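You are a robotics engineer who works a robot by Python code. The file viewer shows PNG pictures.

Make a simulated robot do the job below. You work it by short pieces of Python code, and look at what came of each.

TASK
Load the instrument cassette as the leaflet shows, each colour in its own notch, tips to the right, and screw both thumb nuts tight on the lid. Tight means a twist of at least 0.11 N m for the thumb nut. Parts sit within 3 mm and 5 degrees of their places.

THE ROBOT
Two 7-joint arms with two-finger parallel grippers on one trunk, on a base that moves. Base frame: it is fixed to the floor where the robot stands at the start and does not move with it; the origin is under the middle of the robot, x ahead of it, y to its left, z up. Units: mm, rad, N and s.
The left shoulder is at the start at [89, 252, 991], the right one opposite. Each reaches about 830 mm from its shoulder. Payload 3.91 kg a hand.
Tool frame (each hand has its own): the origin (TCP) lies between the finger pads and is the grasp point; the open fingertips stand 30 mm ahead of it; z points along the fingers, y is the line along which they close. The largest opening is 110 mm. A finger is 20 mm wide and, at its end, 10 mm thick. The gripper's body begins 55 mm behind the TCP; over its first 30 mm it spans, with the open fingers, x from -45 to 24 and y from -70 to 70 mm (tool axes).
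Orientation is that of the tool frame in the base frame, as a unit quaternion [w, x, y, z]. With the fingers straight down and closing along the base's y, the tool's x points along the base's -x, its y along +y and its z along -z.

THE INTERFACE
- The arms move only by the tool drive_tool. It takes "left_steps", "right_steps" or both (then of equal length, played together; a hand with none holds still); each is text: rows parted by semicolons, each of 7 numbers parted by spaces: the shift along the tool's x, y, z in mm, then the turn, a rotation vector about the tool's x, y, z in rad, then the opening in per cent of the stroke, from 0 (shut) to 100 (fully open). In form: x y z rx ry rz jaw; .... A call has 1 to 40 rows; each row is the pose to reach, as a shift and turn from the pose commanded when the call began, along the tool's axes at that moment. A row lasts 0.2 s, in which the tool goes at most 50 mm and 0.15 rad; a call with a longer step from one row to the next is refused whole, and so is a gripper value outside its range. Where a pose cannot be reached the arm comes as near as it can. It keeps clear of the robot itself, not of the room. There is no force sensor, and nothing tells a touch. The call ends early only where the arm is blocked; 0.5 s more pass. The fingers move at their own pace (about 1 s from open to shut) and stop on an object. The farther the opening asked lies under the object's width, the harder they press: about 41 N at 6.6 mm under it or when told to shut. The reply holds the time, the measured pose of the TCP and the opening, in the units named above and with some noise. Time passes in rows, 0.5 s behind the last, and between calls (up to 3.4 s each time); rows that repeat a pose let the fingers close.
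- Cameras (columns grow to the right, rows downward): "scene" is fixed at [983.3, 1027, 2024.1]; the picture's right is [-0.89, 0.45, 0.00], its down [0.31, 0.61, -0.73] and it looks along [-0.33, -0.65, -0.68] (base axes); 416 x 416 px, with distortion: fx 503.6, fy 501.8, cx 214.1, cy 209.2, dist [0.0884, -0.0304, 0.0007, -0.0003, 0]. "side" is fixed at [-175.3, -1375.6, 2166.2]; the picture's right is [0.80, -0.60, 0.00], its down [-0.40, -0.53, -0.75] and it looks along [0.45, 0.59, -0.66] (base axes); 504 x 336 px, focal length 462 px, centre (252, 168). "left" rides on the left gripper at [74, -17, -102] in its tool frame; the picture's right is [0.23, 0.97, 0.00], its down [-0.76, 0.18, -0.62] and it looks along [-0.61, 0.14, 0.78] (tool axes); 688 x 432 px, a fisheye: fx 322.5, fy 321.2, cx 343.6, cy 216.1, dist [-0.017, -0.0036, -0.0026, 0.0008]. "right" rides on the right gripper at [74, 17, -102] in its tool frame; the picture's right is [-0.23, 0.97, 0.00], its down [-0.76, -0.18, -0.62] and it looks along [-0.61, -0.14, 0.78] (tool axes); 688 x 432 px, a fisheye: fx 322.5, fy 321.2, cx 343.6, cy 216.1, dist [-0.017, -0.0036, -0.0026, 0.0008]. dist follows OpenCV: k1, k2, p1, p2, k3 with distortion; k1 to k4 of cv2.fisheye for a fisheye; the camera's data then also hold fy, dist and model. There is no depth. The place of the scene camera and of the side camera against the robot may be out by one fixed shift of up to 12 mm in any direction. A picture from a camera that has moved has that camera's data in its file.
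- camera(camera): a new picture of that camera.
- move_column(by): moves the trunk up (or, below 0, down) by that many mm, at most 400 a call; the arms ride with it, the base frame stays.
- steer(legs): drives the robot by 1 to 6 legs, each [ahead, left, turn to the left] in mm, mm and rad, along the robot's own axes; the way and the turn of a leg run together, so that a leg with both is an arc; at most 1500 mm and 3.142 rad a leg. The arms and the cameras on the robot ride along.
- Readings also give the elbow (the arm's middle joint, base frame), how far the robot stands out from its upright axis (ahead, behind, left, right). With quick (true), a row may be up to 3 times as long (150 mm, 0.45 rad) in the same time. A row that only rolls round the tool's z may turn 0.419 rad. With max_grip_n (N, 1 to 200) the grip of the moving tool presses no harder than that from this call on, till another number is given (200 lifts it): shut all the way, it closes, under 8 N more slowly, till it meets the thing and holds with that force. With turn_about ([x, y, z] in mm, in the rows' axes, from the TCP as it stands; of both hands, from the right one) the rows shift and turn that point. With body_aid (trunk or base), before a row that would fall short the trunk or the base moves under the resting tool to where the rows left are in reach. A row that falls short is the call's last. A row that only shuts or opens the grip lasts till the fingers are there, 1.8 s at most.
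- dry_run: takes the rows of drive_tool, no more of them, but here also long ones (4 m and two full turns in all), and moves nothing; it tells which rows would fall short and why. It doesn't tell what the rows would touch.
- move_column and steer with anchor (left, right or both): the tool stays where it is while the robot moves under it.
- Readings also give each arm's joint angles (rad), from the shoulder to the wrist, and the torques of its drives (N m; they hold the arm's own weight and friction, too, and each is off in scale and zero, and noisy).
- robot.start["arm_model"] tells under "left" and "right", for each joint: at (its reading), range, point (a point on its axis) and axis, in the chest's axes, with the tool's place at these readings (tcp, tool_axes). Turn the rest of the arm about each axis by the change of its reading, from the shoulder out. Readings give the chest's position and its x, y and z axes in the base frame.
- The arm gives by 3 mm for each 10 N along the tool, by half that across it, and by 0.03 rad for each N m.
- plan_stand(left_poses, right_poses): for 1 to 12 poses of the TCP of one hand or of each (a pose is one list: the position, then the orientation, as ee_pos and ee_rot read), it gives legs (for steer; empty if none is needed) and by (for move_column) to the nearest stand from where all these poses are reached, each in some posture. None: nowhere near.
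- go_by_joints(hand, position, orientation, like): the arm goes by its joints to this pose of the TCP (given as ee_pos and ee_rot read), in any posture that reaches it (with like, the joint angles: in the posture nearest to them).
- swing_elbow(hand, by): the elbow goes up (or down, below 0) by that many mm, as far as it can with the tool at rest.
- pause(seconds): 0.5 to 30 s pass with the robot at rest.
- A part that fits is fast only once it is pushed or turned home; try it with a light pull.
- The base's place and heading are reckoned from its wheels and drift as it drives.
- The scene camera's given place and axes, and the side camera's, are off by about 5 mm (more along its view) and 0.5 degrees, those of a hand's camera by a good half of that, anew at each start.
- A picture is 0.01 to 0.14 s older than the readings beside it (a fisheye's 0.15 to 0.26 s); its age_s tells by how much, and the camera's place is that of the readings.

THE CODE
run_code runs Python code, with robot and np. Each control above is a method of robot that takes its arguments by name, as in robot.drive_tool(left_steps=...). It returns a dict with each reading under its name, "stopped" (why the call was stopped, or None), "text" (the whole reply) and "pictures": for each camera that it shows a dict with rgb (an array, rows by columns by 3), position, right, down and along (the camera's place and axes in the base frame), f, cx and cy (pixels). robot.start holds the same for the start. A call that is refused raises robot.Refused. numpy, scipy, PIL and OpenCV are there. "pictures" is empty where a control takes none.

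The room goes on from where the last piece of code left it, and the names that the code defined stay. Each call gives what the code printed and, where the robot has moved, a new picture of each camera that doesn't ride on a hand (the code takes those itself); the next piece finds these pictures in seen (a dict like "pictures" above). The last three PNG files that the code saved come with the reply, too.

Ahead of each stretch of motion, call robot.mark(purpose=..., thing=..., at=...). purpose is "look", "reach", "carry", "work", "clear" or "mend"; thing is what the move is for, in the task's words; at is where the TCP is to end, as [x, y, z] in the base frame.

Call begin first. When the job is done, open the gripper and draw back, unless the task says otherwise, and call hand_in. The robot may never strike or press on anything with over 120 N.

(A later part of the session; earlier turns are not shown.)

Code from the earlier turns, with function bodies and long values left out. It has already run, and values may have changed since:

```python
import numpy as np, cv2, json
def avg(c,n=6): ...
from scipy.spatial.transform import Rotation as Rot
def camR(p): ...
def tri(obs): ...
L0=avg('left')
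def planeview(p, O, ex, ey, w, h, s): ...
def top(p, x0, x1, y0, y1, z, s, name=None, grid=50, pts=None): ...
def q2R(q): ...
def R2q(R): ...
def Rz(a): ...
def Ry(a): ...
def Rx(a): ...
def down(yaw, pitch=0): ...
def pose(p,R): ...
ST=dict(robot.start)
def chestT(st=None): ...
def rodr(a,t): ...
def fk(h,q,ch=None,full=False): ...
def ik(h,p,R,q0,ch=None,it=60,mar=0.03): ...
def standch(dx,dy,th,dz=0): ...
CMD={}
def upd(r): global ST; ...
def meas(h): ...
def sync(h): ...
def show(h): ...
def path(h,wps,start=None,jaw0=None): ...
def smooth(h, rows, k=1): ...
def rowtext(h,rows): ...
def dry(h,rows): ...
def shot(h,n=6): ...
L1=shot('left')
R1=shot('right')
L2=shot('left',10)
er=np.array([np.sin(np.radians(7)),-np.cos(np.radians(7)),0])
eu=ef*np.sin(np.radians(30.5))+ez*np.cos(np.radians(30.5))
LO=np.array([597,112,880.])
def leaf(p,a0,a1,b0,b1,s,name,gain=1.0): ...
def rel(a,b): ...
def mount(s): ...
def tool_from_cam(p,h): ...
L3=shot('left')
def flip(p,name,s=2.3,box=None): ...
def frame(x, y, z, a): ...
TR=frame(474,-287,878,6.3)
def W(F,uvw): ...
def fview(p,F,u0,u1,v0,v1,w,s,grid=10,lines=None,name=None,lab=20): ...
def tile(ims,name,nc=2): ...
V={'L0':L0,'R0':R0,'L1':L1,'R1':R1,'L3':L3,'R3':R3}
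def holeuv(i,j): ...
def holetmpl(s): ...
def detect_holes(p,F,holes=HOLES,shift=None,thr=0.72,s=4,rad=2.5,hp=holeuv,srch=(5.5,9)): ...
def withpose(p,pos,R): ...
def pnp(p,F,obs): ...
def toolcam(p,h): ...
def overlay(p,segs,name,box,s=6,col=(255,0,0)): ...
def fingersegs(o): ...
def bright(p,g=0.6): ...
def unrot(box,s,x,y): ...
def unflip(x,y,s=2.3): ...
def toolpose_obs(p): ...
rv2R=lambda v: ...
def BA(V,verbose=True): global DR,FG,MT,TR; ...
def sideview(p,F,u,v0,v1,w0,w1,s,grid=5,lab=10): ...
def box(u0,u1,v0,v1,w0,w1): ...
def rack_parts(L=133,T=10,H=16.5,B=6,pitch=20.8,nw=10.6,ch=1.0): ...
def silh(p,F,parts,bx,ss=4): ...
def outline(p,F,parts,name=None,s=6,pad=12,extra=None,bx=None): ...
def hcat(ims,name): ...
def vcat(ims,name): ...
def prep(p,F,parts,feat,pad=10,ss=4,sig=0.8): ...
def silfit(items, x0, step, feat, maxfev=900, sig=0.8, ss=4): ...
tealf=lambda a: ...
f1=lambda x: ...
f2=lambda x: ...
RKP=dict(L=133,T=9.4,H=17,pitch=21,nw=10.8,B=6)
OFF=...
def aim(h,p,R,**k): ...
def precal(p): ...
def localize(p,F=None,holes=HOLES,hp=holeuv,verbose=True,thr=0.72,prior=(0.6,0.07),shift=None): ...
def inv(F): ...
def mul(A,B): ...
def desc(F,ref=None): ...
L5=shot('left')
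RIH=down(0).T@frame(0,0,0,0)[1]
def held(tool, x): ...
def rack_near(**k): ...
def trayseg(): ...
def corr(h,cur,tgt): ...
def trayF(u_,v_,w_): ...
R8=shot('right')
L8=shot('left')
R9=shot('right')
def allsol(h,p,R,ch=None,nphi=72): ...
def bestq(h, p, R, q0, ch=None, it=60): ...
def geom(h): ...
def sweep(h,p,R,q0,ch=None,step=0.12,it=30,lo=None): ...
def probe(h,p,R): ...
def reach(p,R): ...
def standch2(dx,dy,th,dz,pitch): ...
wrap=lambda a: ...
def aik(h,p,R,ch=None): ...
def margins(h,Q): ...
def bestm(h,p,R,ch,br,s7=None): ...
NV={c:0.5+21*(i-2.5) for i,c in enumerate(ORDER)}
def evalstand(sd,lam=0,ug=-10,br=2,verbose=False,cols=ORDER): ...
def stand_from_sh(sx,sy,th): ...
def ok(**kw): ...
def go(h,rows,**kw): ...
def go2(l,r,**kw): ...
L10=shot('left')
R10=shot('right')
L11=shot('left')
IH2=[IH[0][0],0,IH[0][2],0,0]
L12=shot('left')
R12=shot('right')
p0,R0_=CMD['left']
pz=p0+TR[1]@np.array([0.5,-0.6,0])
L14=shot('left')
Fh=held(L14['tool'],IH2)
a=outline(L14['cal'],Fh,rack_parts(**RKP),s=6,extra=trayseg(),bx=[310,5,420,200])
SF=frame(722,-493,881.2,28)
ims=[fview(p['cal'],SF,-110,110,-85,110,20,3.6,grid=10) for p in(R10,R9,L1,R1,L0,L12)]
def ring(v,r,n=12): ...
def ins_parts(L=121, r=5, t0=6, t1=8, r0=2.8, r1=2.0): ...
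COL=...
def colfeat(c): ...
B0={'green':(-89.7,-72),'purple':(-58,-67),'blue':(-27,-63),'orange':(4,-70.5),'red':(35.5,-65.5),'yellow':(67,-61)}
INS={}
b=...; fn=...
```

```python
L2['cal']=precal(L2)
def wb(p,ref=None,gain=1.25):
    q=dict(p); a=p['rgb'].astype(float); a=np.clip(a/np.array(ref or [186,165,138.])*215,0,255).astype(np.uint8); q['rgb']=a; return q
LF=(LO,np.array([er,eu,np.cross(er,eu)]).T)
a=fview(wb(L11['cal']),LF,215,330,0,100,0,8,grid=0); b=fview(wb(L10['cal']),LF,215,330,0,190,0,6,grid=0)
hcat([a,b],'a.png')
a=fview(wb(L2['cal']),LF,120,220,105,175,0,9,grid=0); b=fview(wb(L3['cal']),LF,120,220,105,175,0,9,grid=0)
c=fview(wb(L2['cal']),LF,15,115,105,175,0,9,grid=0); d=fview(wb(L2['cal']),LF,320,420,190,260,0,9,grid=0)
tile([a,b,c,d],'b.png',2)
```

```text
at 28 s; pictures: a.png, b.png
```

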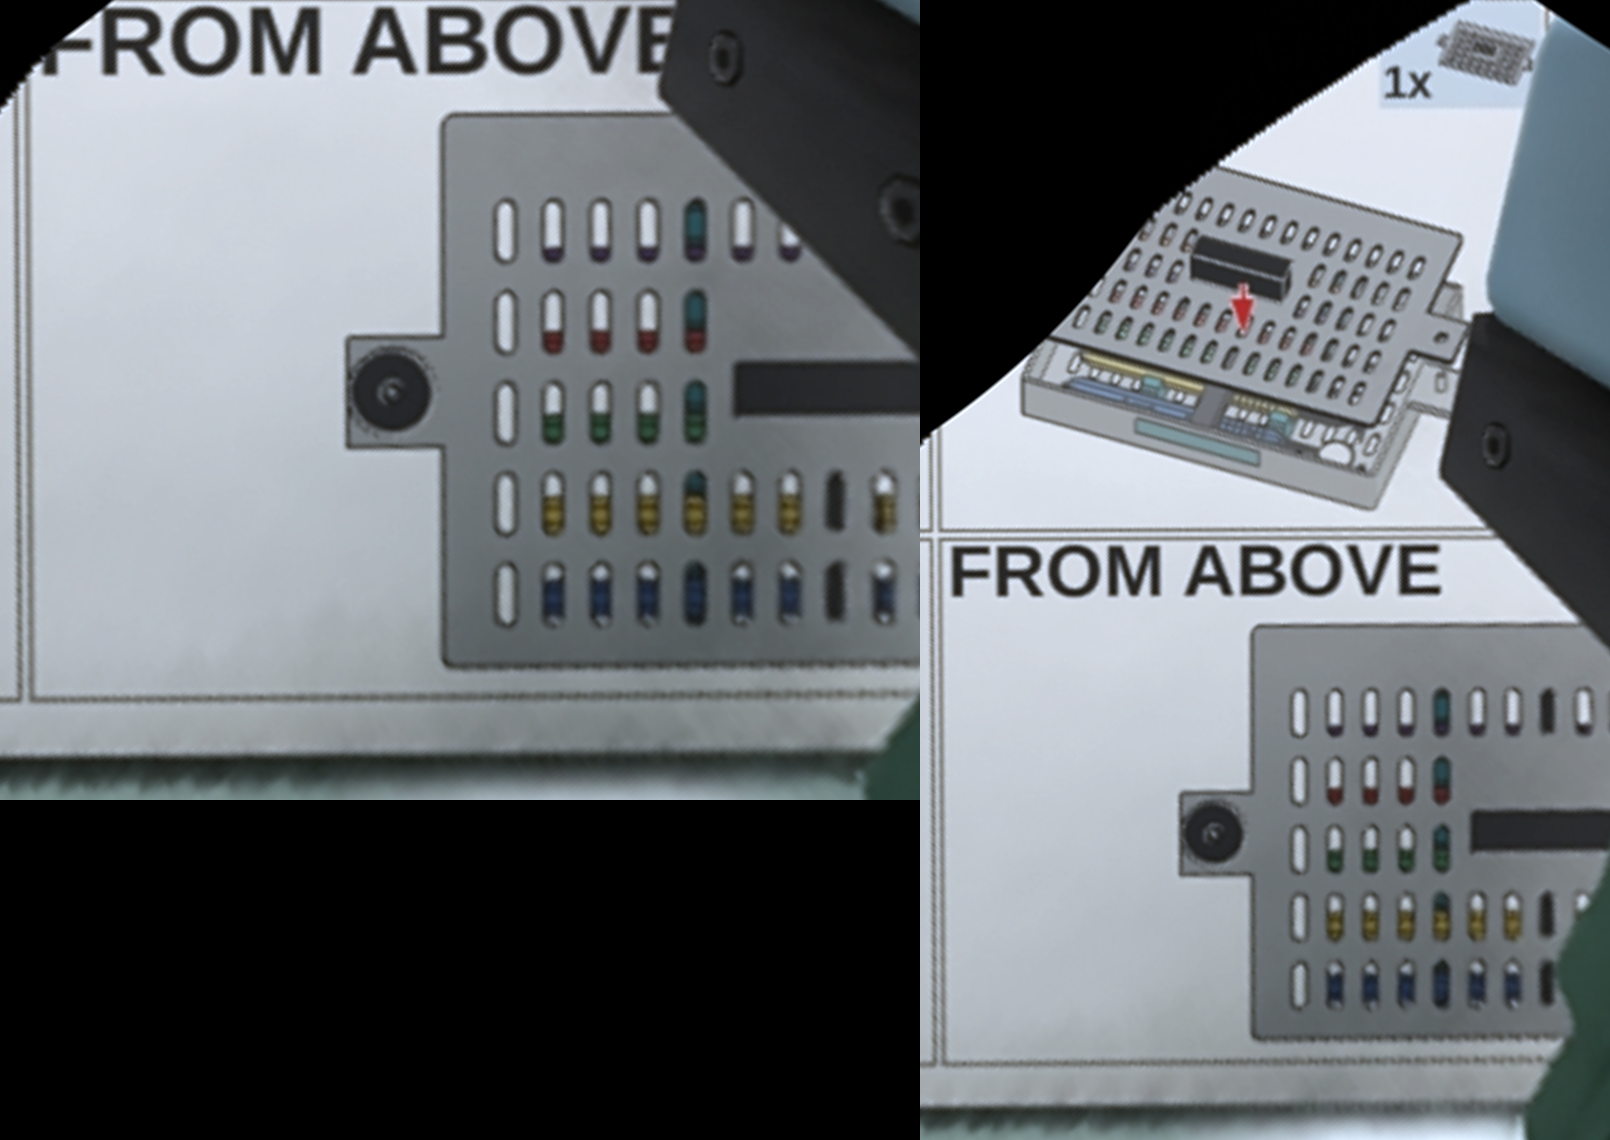

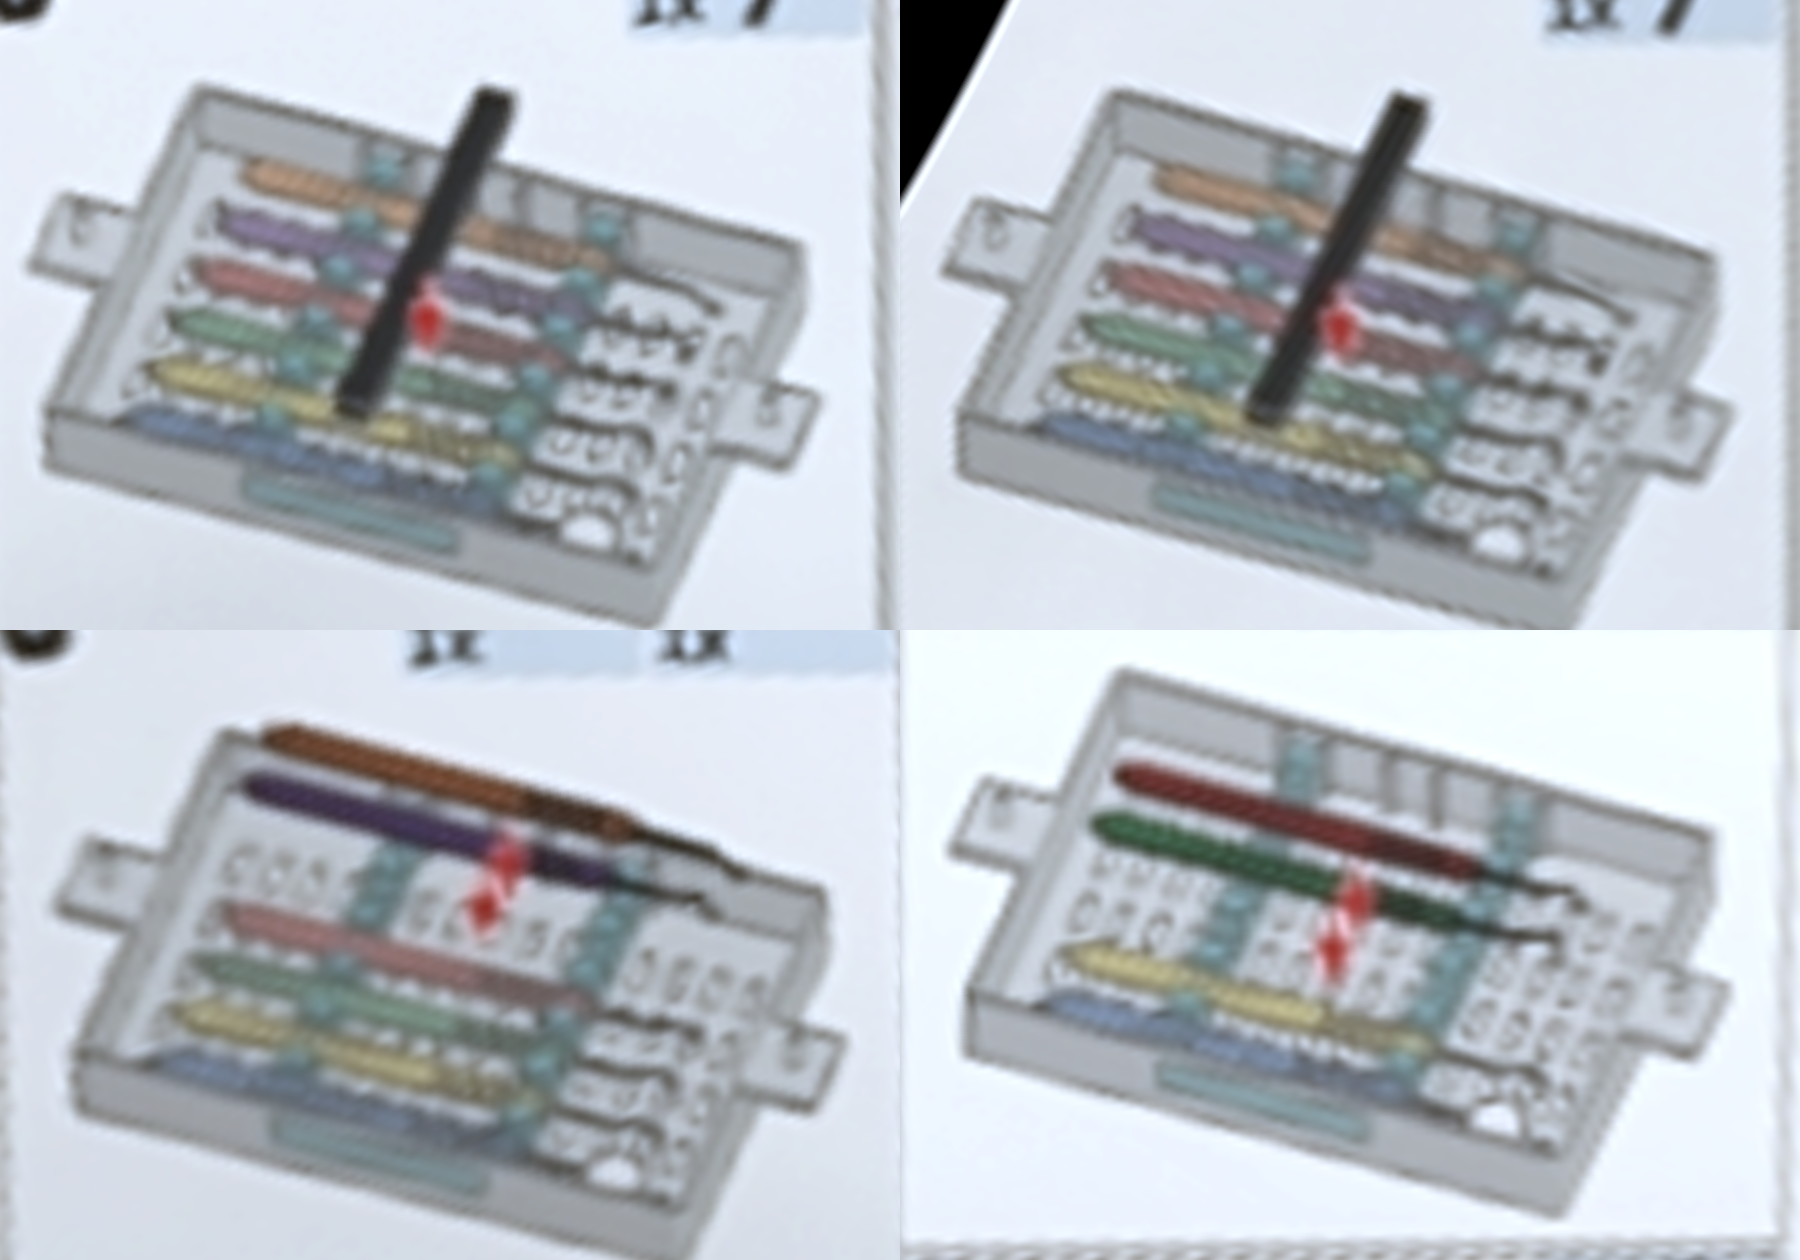

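```python
b0=np.array(ST['robot x, y, heading']); print(b0)
b1=np.array([55,-171,np.radians(11)]); dth=b1[2]-b0[2]
D=(np.r_[b1[:2],0]-Rz(np.degrees(dth))@np.r_[b0[:2],0],Rz(np.degrees(dth)))
for p,y,pt in[([440,-50,1030],-80,25),([430,-50,1030],-72,25),([420,-60,1025],-68,25)]:
    pre=mul(inv(D),(np.array(p,float),down(y,pt))); m,q=bestm('left',*pre,None,1); print(pre[0],m,q)
INS0={c:(INS[c][:2]+66.5*np.array([np.cos(np.radians(29.1)),np.sin(np.radians(29.1))])) for c in INS}; print(INS0)
evalstand((55,-171,11,0),0,-10,verbose=True)
ch=standch(55,-171,11); print(np.linalg.norm(np.r_[INS0['yellow'],960+190]-(ch[0]+ch[1]@[20,-252,0])))
```

```text
[ 113.4 -162.8    0. ]
[ 514.32 -116.68 1030.  ] 0.08568130565733512 [ 2.84  0.62 -1.63  1.99 -0.87  1.22  2.92]
[ 504.5  -114.79 1030.  ] 0.1328869481381716 [ 2.13  0.37 -0.75  2.06 -1.35  1.87 -2.86]
[ 492.79 -122.73 1025.  ] 0.23361212409569543 [ 2.22  0.42 -0.86  2.11 -1.33  1.76 -2.77]
{'green': array([ 674.47, -414.62]), 'purple': array([ 694.02, -440.01]), 'blue': array([ 712.44, -465.96]), 'orange': array([ 720.78, -497.28]), 'red': array([ 740.11, -523.23]), 'yellow': array([ 758.85, -549.4 ])}
(55, -171, 11, 0) 0 -10
   blue (np.float64(0.09326303426528648), 0, array([0.36, 0.31, 0.09, 0.13]))
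   yellow (np.float64(0.11975474079893011), 0, array([0.3 , 0.26, 0.12, 0.14]))
   green (np.float64(0.1693610194517754), 1, array([0.19, 0.17, 0.22, 0.27]))
   red (np.float64(0.15973252649550496), 0, array([0.34, 0.29, 0.16, 0.18]))
   purple (np.float64(0.16604385346652517), 0, array([0.36, 0.32, 0.17, 0.18]))
   orange (np.float64(0.18732047725843604), 0, array([0.37, 0.32, 0.19, 0.19]))
604.893044700631
at 28 s; pictures: none, as the robot has not moved
```

```python
p0,R0_=CMD['left']; pre=mul(inv(D),(np.array([425,-55,1028.]),down(-70,25)))
rows=path('left',[dict(jaw=24,n=1),dict(p=p0+[0,0,25],n=1),dict(p=p0+[1,6,58],n=1,jaw=40),dict(p=pre[0],R=pre[1],jaw=100)])
rows=rows[:2]+smooth('left',rows)[2:]
robot.mark(purpose='clear',thing='second rack',at=[float(v) for v in pre[0]])
go('left',rows)
robot.mark(purpose='reach',thing='yellow instrument',at=[759,-549,925])
dd=Rz(-np.degrees(b0[2]+dth/2))@np.r_[b1[:2]-b0[:2],0]
r=robot.steer(legs=[[float(dd[0]),float(dd[1]),float(dth)]],anchor='right'); upd(r); print(r['text'])
sync('left'); sync('right')
```

```text
left t 31.9 pos [ 500.4 -121.1 1026.2] err [ 1.75 -2.34 -1.8 ] rot err deg [ 0.02 -0.24 -0.09] open 110.1 stopped None
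   q [2.414, 0.539, -1.089, 2.077, -1.208, 1.552, -2.901] tau [15.0, 0.21, 7.75, -3.48, -0.07, -0.43, 0.03] elbow [489.9, 235.7, 1066.7] chest [185.7, -164.3, 1002.4]
time: 34.2
left_ee_pos: [426.0, -52.9, 1026.3]
left_ee_rot: [0.178, 0.556, 0.803, -0.122]
left_opening: 110.1
left_joint angles: [2.414, 0.539, -1.089, 2.077, -1.208, 1.552, -2.899]
left_joint torques: [16.2, 0.16, 7.25, -3.22, -0.03, -0.34, 0.01]
left_elbow: [345.9, 294.4, 1064.8]
right_ee_pos: [655.8, -495.5, 1001.3]
right_ee_rot: [-0.002, -0.241, 0.97, 0.0]
right_opening: 28.7
right_joint angles: [-0.279, 2.086, 1.244, 1.48, 1.864, -1.855, 0.127]
right_joint torques: [15.22, 7.31, 8.07, -1.73, 0.04, -0.01, -0.08]
right_elbow: [399.7, -638.8, 1097.0]
trunk travel left (down, up): [-249.0, 266.0]
robot x, y, heading: [50.5, -172.4, 0.201]
stands out: [573.0, 321.0, 473.0, 597.0]
chest position: [126.4, -158.8, 1001.5]
chest axes: [[0.7895, 0.1625, -0.5918], [-0.2015, 0.9795, 0.0002], [0.5797, 0.1191, 0.8061]]
at 34 s; pictures: scene, side
```

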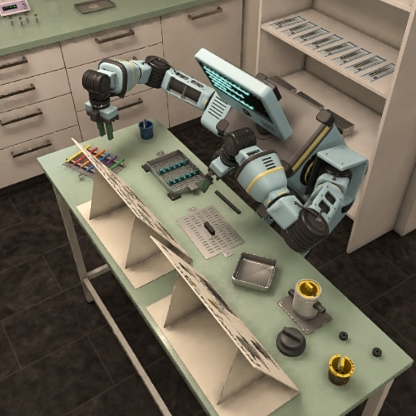

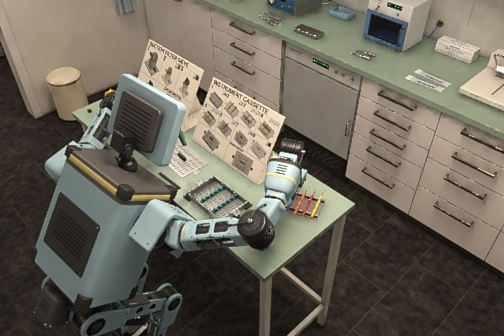

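```python
DW=(np.zeros(3),np.eye(3))
def meas(h): return mul(DW,(np.array(ST[h+'_ee_pos'],float),q2R(ST[h+'_ee_rot'])))
def chestT(st=None):
    if st is not None: return np.array(st['chest position'],float),np.array(st['chest axes'],float).T
    return mul(DW,(np.array(ST['chest position'],float),np.array(ST['chest axes'],float).T))
def shot(h,n=6):
    p=avg(h,n); c=mul(DW,(p['position'],camR(p))); p=withpose(p,*c)
    p['h']=h; p['tcp']=meas(h); p['cmd']=CMD[h]; p['open']=ST[h+'_opening']; p['q']=ST[h+'_joint angles']; return p
L15=shot('left'); R15=shot('right')
localize(L15,prior=(5,0.5)); localize(R15,prior=(5,0.5))
IP=ins_parts(L=120.5,r=4.9)
def insF(c): x=INS[c]; return frame(x[0],x[1],898.2,29.1)
cc=precal(R15)
hcat([outline(cc,insF(c),IP,s=4) for c in INS],'a.png')
flip(L15,'b.png')
```

```text
loc n 25 res 0.11 d [-0.62 -0.26  0.66 -0.27  0.01 -0.26] | act-cmd [-0.3  -0.48  0.69] [-0.24  0.04 -0.32]
loc n 7 res 0.14 d [-2.84 -3.41  0.36  0.09 -0.21 -0.27] | act-cmd [-3.08 -2.37  0.36] [ 0.04 -0.23 -0.17]
at 34 s; pictures: a.png, b.png
```

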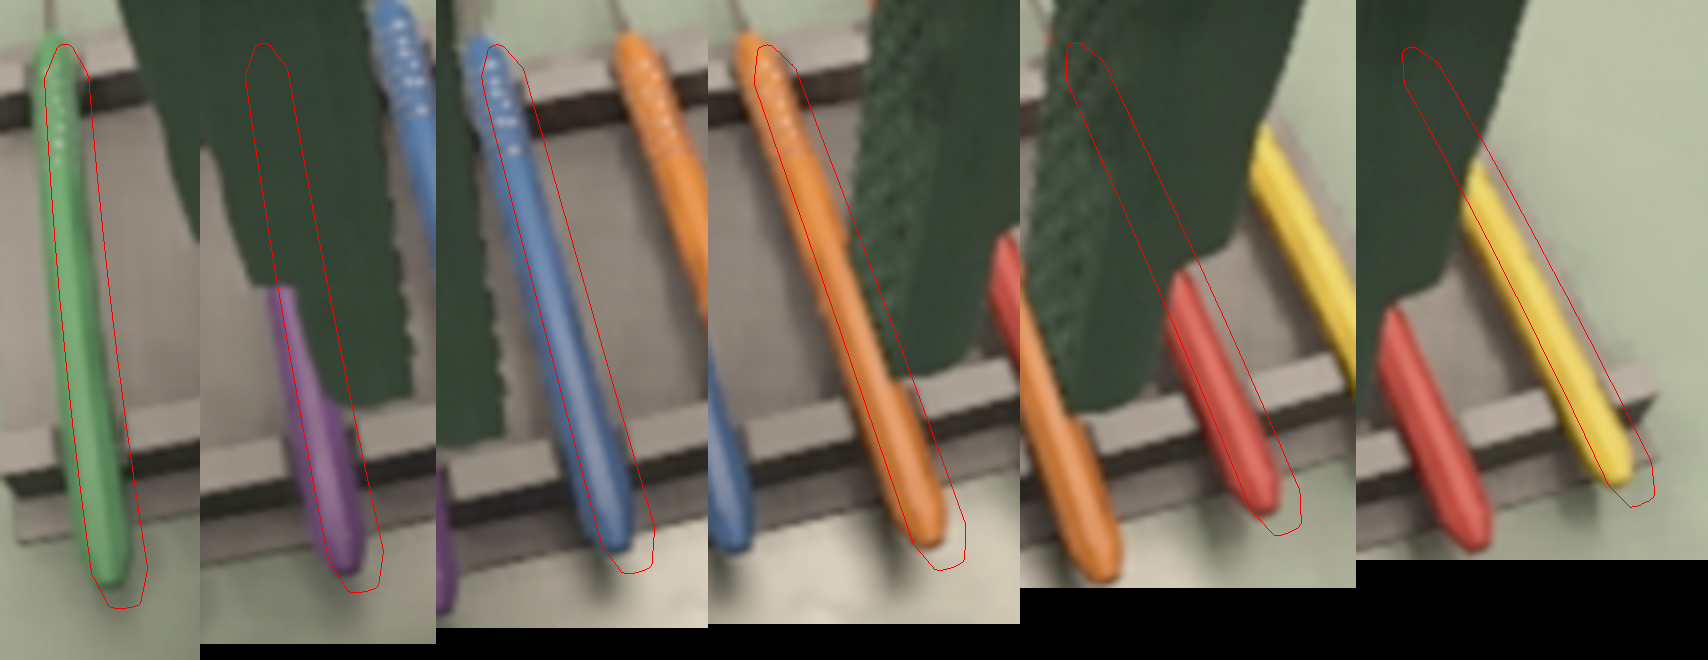

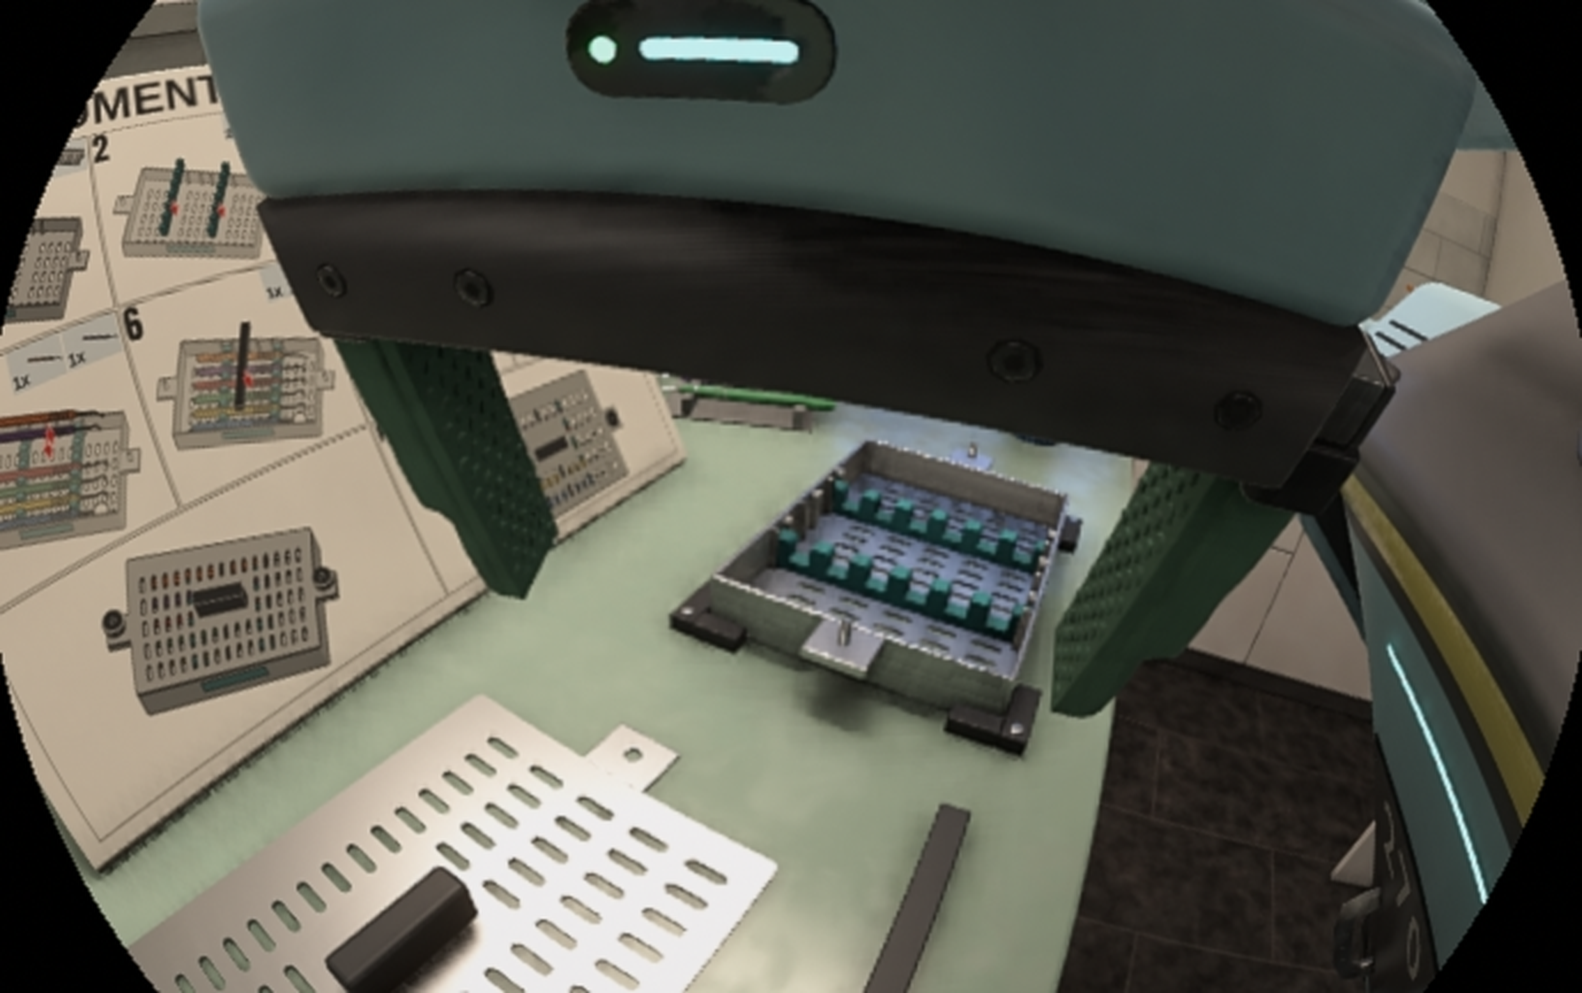

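```python
def setdrift(at,d,th):
    global DW
    at=np.r_[at,0.]; Dn=(at+np.r_[d,0]-Rz(th)@at,Rz(th)); DW=mul(Dn,DW)
    for h in CMD: CMD[h]=mul(Dn,CMD[h])
setdrift([540,-274],[-1.7,-1.7],-0.33)
OFF['right']=(np.zeros(3),np.zeros(3))
UG=-10.0; GB=78.4+UG   # grasp distance from the butt
def grasp_pose(F): return W(F,[0,GB,27.0]),down(np.degrees(np.arctan2(F[1][1,1],F[1][0,1])))
g,Rg=grasp_pose(insF('yellow')); print(g)
robot.mark(purpose='reach',thing='yellow instrument',at=g.tolist())
rows=smooth('right',path('right',[aim('right',g+[-8,3,42],Rg,jaw=22,v=35),aim('right',g+[0,0,20],Rg,n=2)])); rows+=[rows[-1]]*2
go('right',rows)
R16=shot('right'); cc=precal(R16); flip(R16,'b.png')
hcat([outline(cc,insF(c),IP,s=4) for c in INS],'a.png')
```

```text
[ 760.51 -548.48  925.2 ]
right t 36.0 pos [ 762.03 -548.49  946.9 ] err [ 1.53 -0.02  1.7 ] rot err deg [-0.03  0.11  0.12] open 24.2 stopped None
   q [-0.501, 2.32, 1.183, 0.857, 1.827, -1.719, -0.318] tau [19.25, 5.09, 6.23, -1.71, -0.05, 0.03, -0.04] elbow [463.2, -575.7, 1082.7] chest [126.0, -158.6, 1001.5]
at 36 s; pictures: scene, side, b.png, a.png
```

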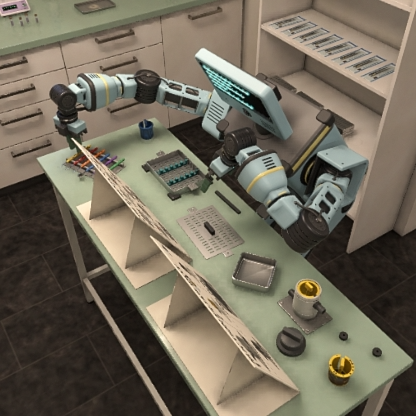

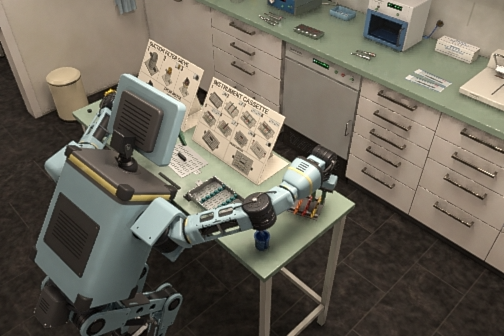

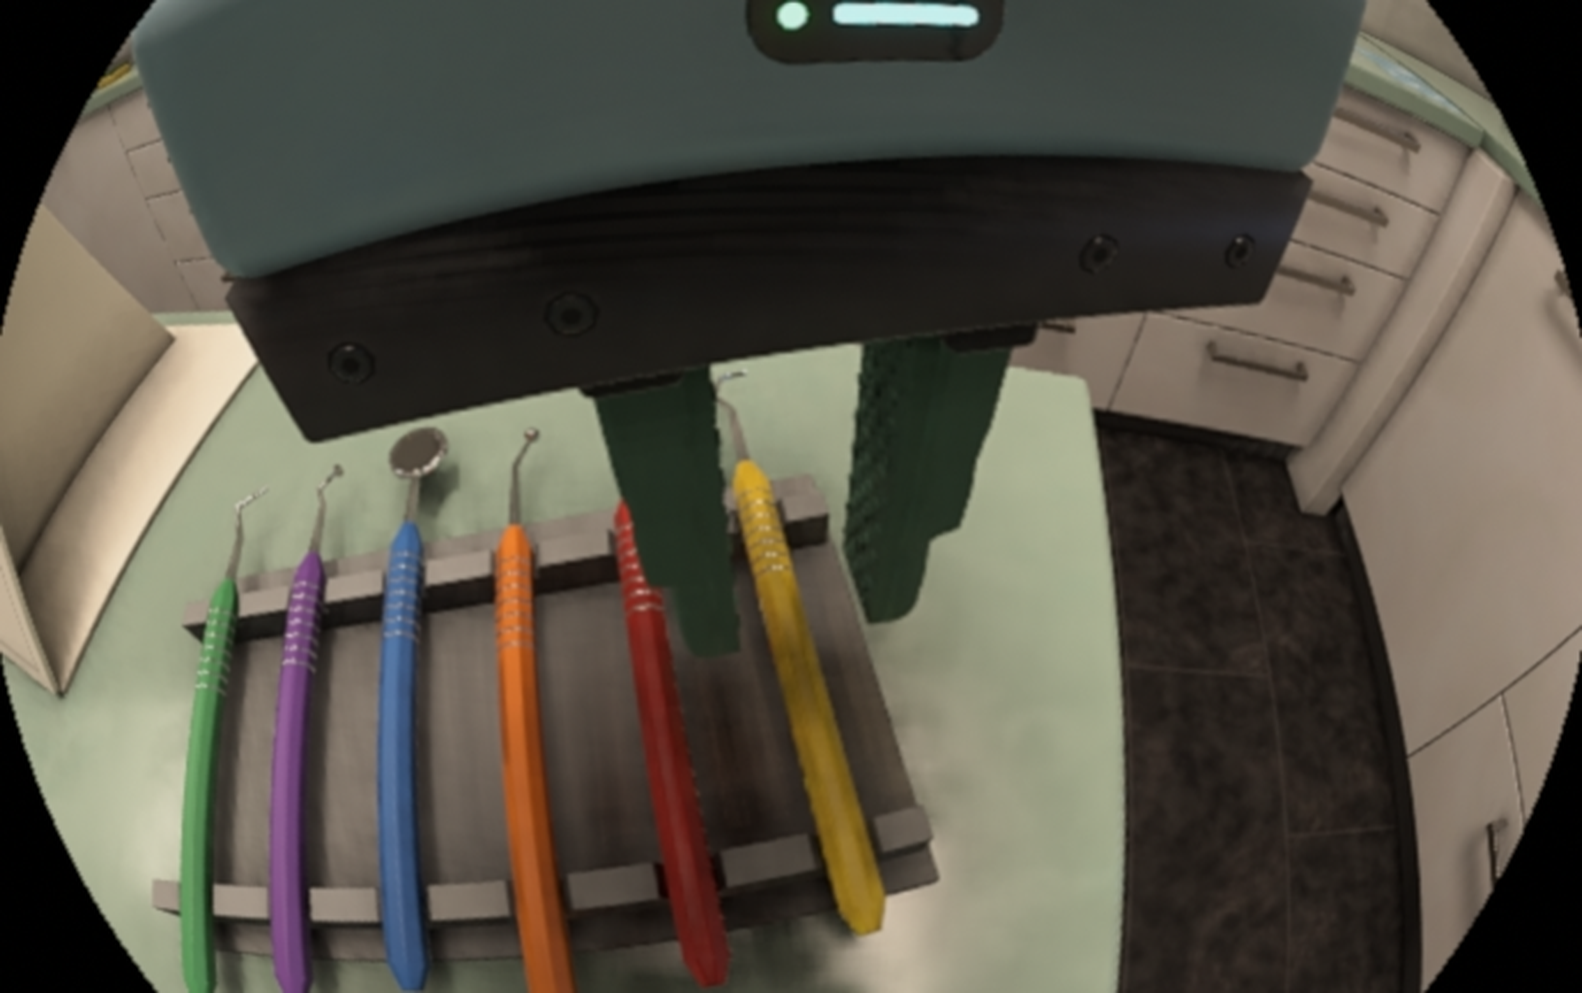

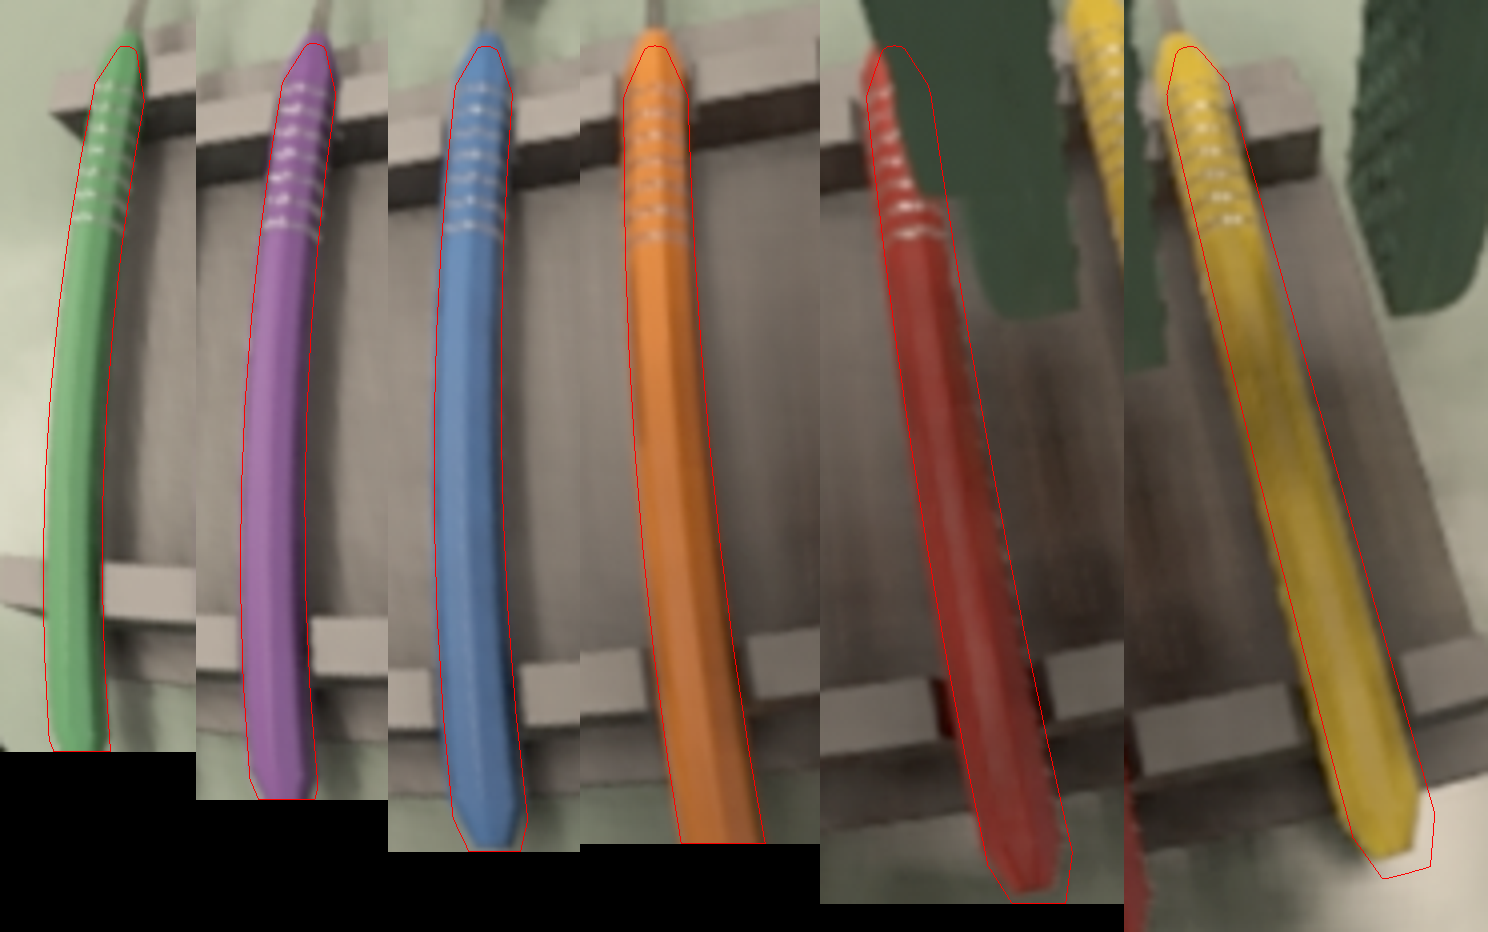

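```python
def fit_ins(p,c,F0,IPk=dict(L=120.5,r=4.9),z=None,free_z=False,verbose=True):
    y0=np.degrees(np.arctan2(F0[1][1,1],F0[1][0,1])); zz=F0[0][2] if z is None else z
    fn=lambda x:(frame(x[0],x[1],x[4] if free_z else zz,x[2]),ins_parts(**{**IPk,'r':x[3]}))
    x=[F0[0][0],F0[0][1],y0,IPk['r']]+([zz] if free_z else [])
    x=silfit([(p,fn)],x,[1.2,1.2,.5,.3,1][:len(x)],colfeat(c),maxfev=150,sig=1.5)
    x=silfit([(p,fn)],x,[.4,.4,.2,.2,.5][:len(x)],colfeat(c),maxfev=150,sig=0.8)
    if verbose: print(c,x)
    return fn(x)[0]
F16={}
for c in INS: F16[c]=fit_ins(cc,c,insF(c),free_z=True)
for c in INS: F16[c]=fit_ins(cc,c,insF(c))
for c in INS: print(c,mul(inv(F16['yellow']),F16[c])[0], F16[c][0]-insF(c)[0])
ims=[fview(bright(cc,0.7),F16[c],-9,9,-6,45,0,16,grid=2,lab=4) for c in ['blue','orange','red','yellow']]
hcat(ims,'a.png')
print(toolpose_obs(R16)[0],CMD['right'][0])
```

```text
green [ 619.37 -445.3    29.19    4.24  898.15]
purple [ 638.23 -470.67   29.17    4.73  897.87]
blue [ 656.6  -497.42   29.15    4.7   899.46]
orange [ 664.67 -529.38   29.15    4.89  900.71]
red [ 683.7  -554.31   29.22    4.81  900.51]
yellow [ 702.63 -579.24   29.04    5.29  899.1 ]
green [ 619.44 -445.32   29.21    4.24]
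purple [ 638.26 -470.88   29.14    4.72]
blue [ 656.51 -496.76   29.17    4.75]
orange [ 666.   -527.76   29.14    5.  ]
red [ 683.68 -554.08   29.25    4.9 ]
yellow [ 702.68 -579.31   29.01    5.29]
green [-157.55   -7.82    0.  ] [3.08 1.65 0.  ]
purple [-126.07   -3.76    0.  ] [2.34 1.47 0.  ]
blue [-94.59  -0.35   0.  ] [2.17 1.55 0.  ]
orange [-62.87  -7.09   0.  ] [3.32 1.86 0.  ]
red [-31.28  -4.38   0.  ] [1.68 1.49 0.  ]
yellow [0. 0. 0.] [1.94 2.43 0.  ]
[ 762.11 -547.04  946.59] [ 760.51 -548.48  945.2 ]
at 36 s; pictures: a.png
```

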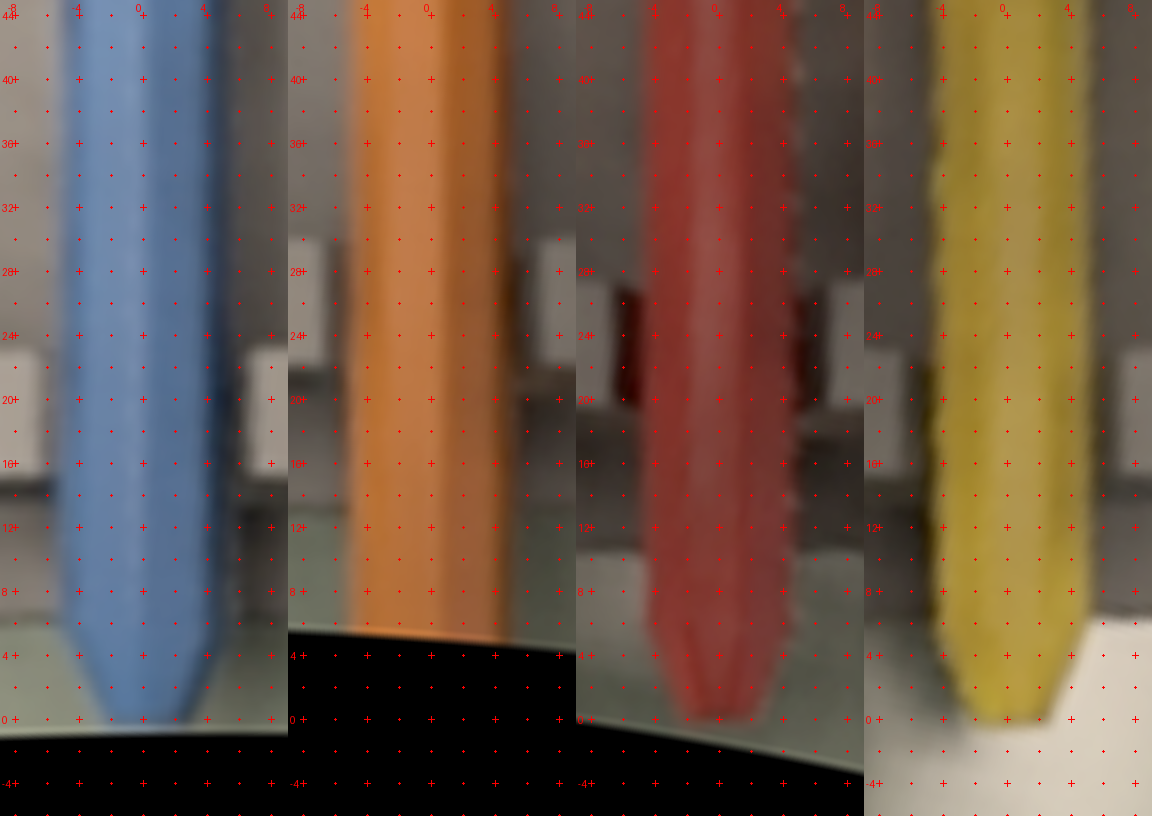

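```python
IP=ins_parts(L=120.8,r=4.85)
T16=toolpose_obs(R16)
OFF['right']=(T16[0]-CMD['right'][0],Rot.from_matrix(T16[1]@CMD['right'][1].T).as_rotvec())
g=np.array([762.6,-546.3,924.8]); Rg=down(29.15)
go('right',path('right',[aim('right',g,Rg,v=11),dict(n=1),dict(jaw=0,n=1)]))
R17=shot('right'); c17=precal(R17); T17=toolpose_obs(R17); print(T17[0])
Fy=fit_ins(c17,'yellow',F16['yellow']); print(mul(inv(T17),Fy))
for c in ['blue','orange','red']: print(fit_ins(c17,c,F16[c])[0]-F16[c][0])
outline(c17,Fy,IP,'a.png',s=5)
```

```text
right t 37.2 pos [ 761.84 -546.69  925.8 ] err [0.85 1.05 2.39] rot err deg [0.15 0.02 0.23] open 7.9 stopped None
   q [-0.529, 2.295, 1.178, 0.901, 1.833, -1.674, -0.298] tau [19.34, 4.41, 6.46, -2.36, -0.01, 0.02, -0.07] elbow [461.9, -582.3, 1076.7] chest [126.1, -158.5, 1001.5]
[ 761.29 -545.75  924.96]
yellow [ 701.19 -578.7    28.81    5.3 ]
(array([68.62,  0.57, 26.53]), array([[ 0.01, -1.  , -0.  ],
       [-1.  , -0.01,  0.  ],
       [-0.  ,  0.  , -1.  ]]))
blue [ 655.17 -496.3    29.16    4.72]
[-1.34  0.46  0.  ]
orange [ 664.51 -527.19   29.09    4.9 ]
[-1.48  0.58  0.  ]
red [ 682.56 -553.26   29.2     4.9 ]
[-1.13  0.82  0.  ]
at 37 s; pictures: scene, side, a.png
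```

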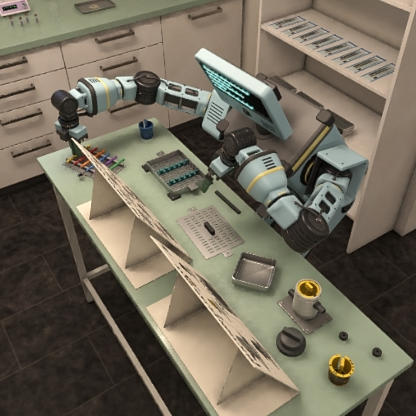

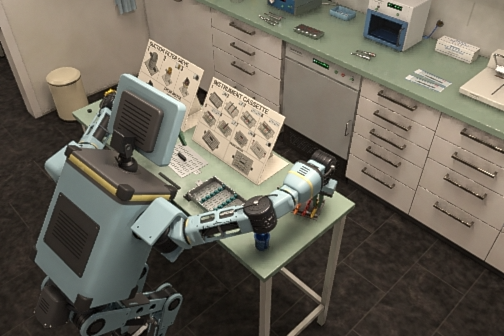

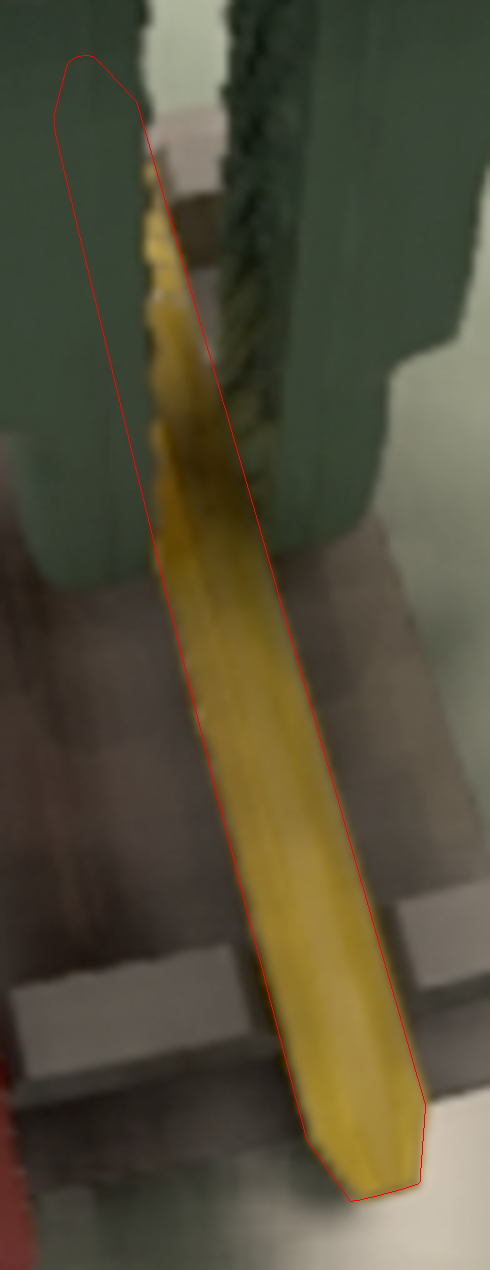

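```python
TY=float(np.degrees(np.arctan2(TR[1][1,1],TR[1][0,1])))
UB=-78.5
def notchF(c,w,du=0,dv=0): return (W(TR,[UB+du,NV[c]+dv,w]),TR[1]@Rz(-90))
def carry_rows(c,IHc,w,zc=968):
    T=mul(notchF(c,w),inv((np.array(IHc[:3]),RIH))); p0=CMD['right'][0]
    e=aim('right',T[0],T[1]); top_=e['p'].copy(); top_[2]=max(zc-8,top_[2]+6)
    a=p0+[-6,4,0]; a[2]=zc-10
    b=top_+0.06*(a-top_); b[2]=zc
    m=0.5*(a+b)+[-14,-10,6]
    rows=path('right',[dict(p=p0+[0,0,15],n=1),dict(p=a,R=down(26),n=1),dict(p=m,R=down(-27),n=7),dict(p=b,R=down(-80),n=7),dict(p=top_,R=e['R'],n=1),dict(p=e['p'],R=e['R'],v=14)])
    rows=smooth('right',rows); return rows+[rows[-1]]*2,T
IHy=[68.6,0.1,26.5,0,0]
OFF['right']=(np.array([0.8,1.2,1.0]),np.zeros(3))
rows,T=carry_rows('yellow',IHy,28)
robot.mark(purpose='carry',thing='yellow instrument',at=[float(v) for v in T[0]-[0,0,15]])
go('right',rows)
R18=shot('right'); L18=shot('left'); localize(R18,prior=(1.5,0.15)); localize(L18,prior=(1.5,0.15))
Fh=held(R18['tool'],IHy); print(desc(Fh,notchF('yellow',12.8)))
flip(R18,'b.png')
a=outline(R18['cal'],Fh,IP,s=5); b=outline(L18['cal'],Fh,IP,s=10,pad=25); hcat([a,b],'a.png')
```

```text
right t 41.5 pos [ 442.15 -284.65  934.5 ] err [-1.4  -0.54  0.19] rot err deg [ 0.02 -0.32 -0.21] open 7.9 stopped None
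   q [-0.096, 2.318, 1.157, 2.332, 2.133, -1.389, 2.99] tau [11.95, 2.92, 6.45, -3.95, 0.04, -0.05, -0.12] elbow [407.9, -589.1, 1162.8] chest [127.2, -158.6, 1000.7]
loc n 25 res 0.23 d [ 1.   -1.68  1.23 -0.17 -0.    0.04] | act-cmd [-0.21 -1.5   0.99] [-0.15 -0.27 -0.12]
loc n 16 res 0.15 d [ 0.92 -0.44  0.77 -0.08  0.09  0.04] | act-cmd [ 0.85 -0.47  0.91] [-0.13  0.09 -0.06]
pos [ 1.06  2.65 14.98] rot [ 0.18  0.25 -0.12]
at 42 s; pictures: scene, side, b.png, a.png
```

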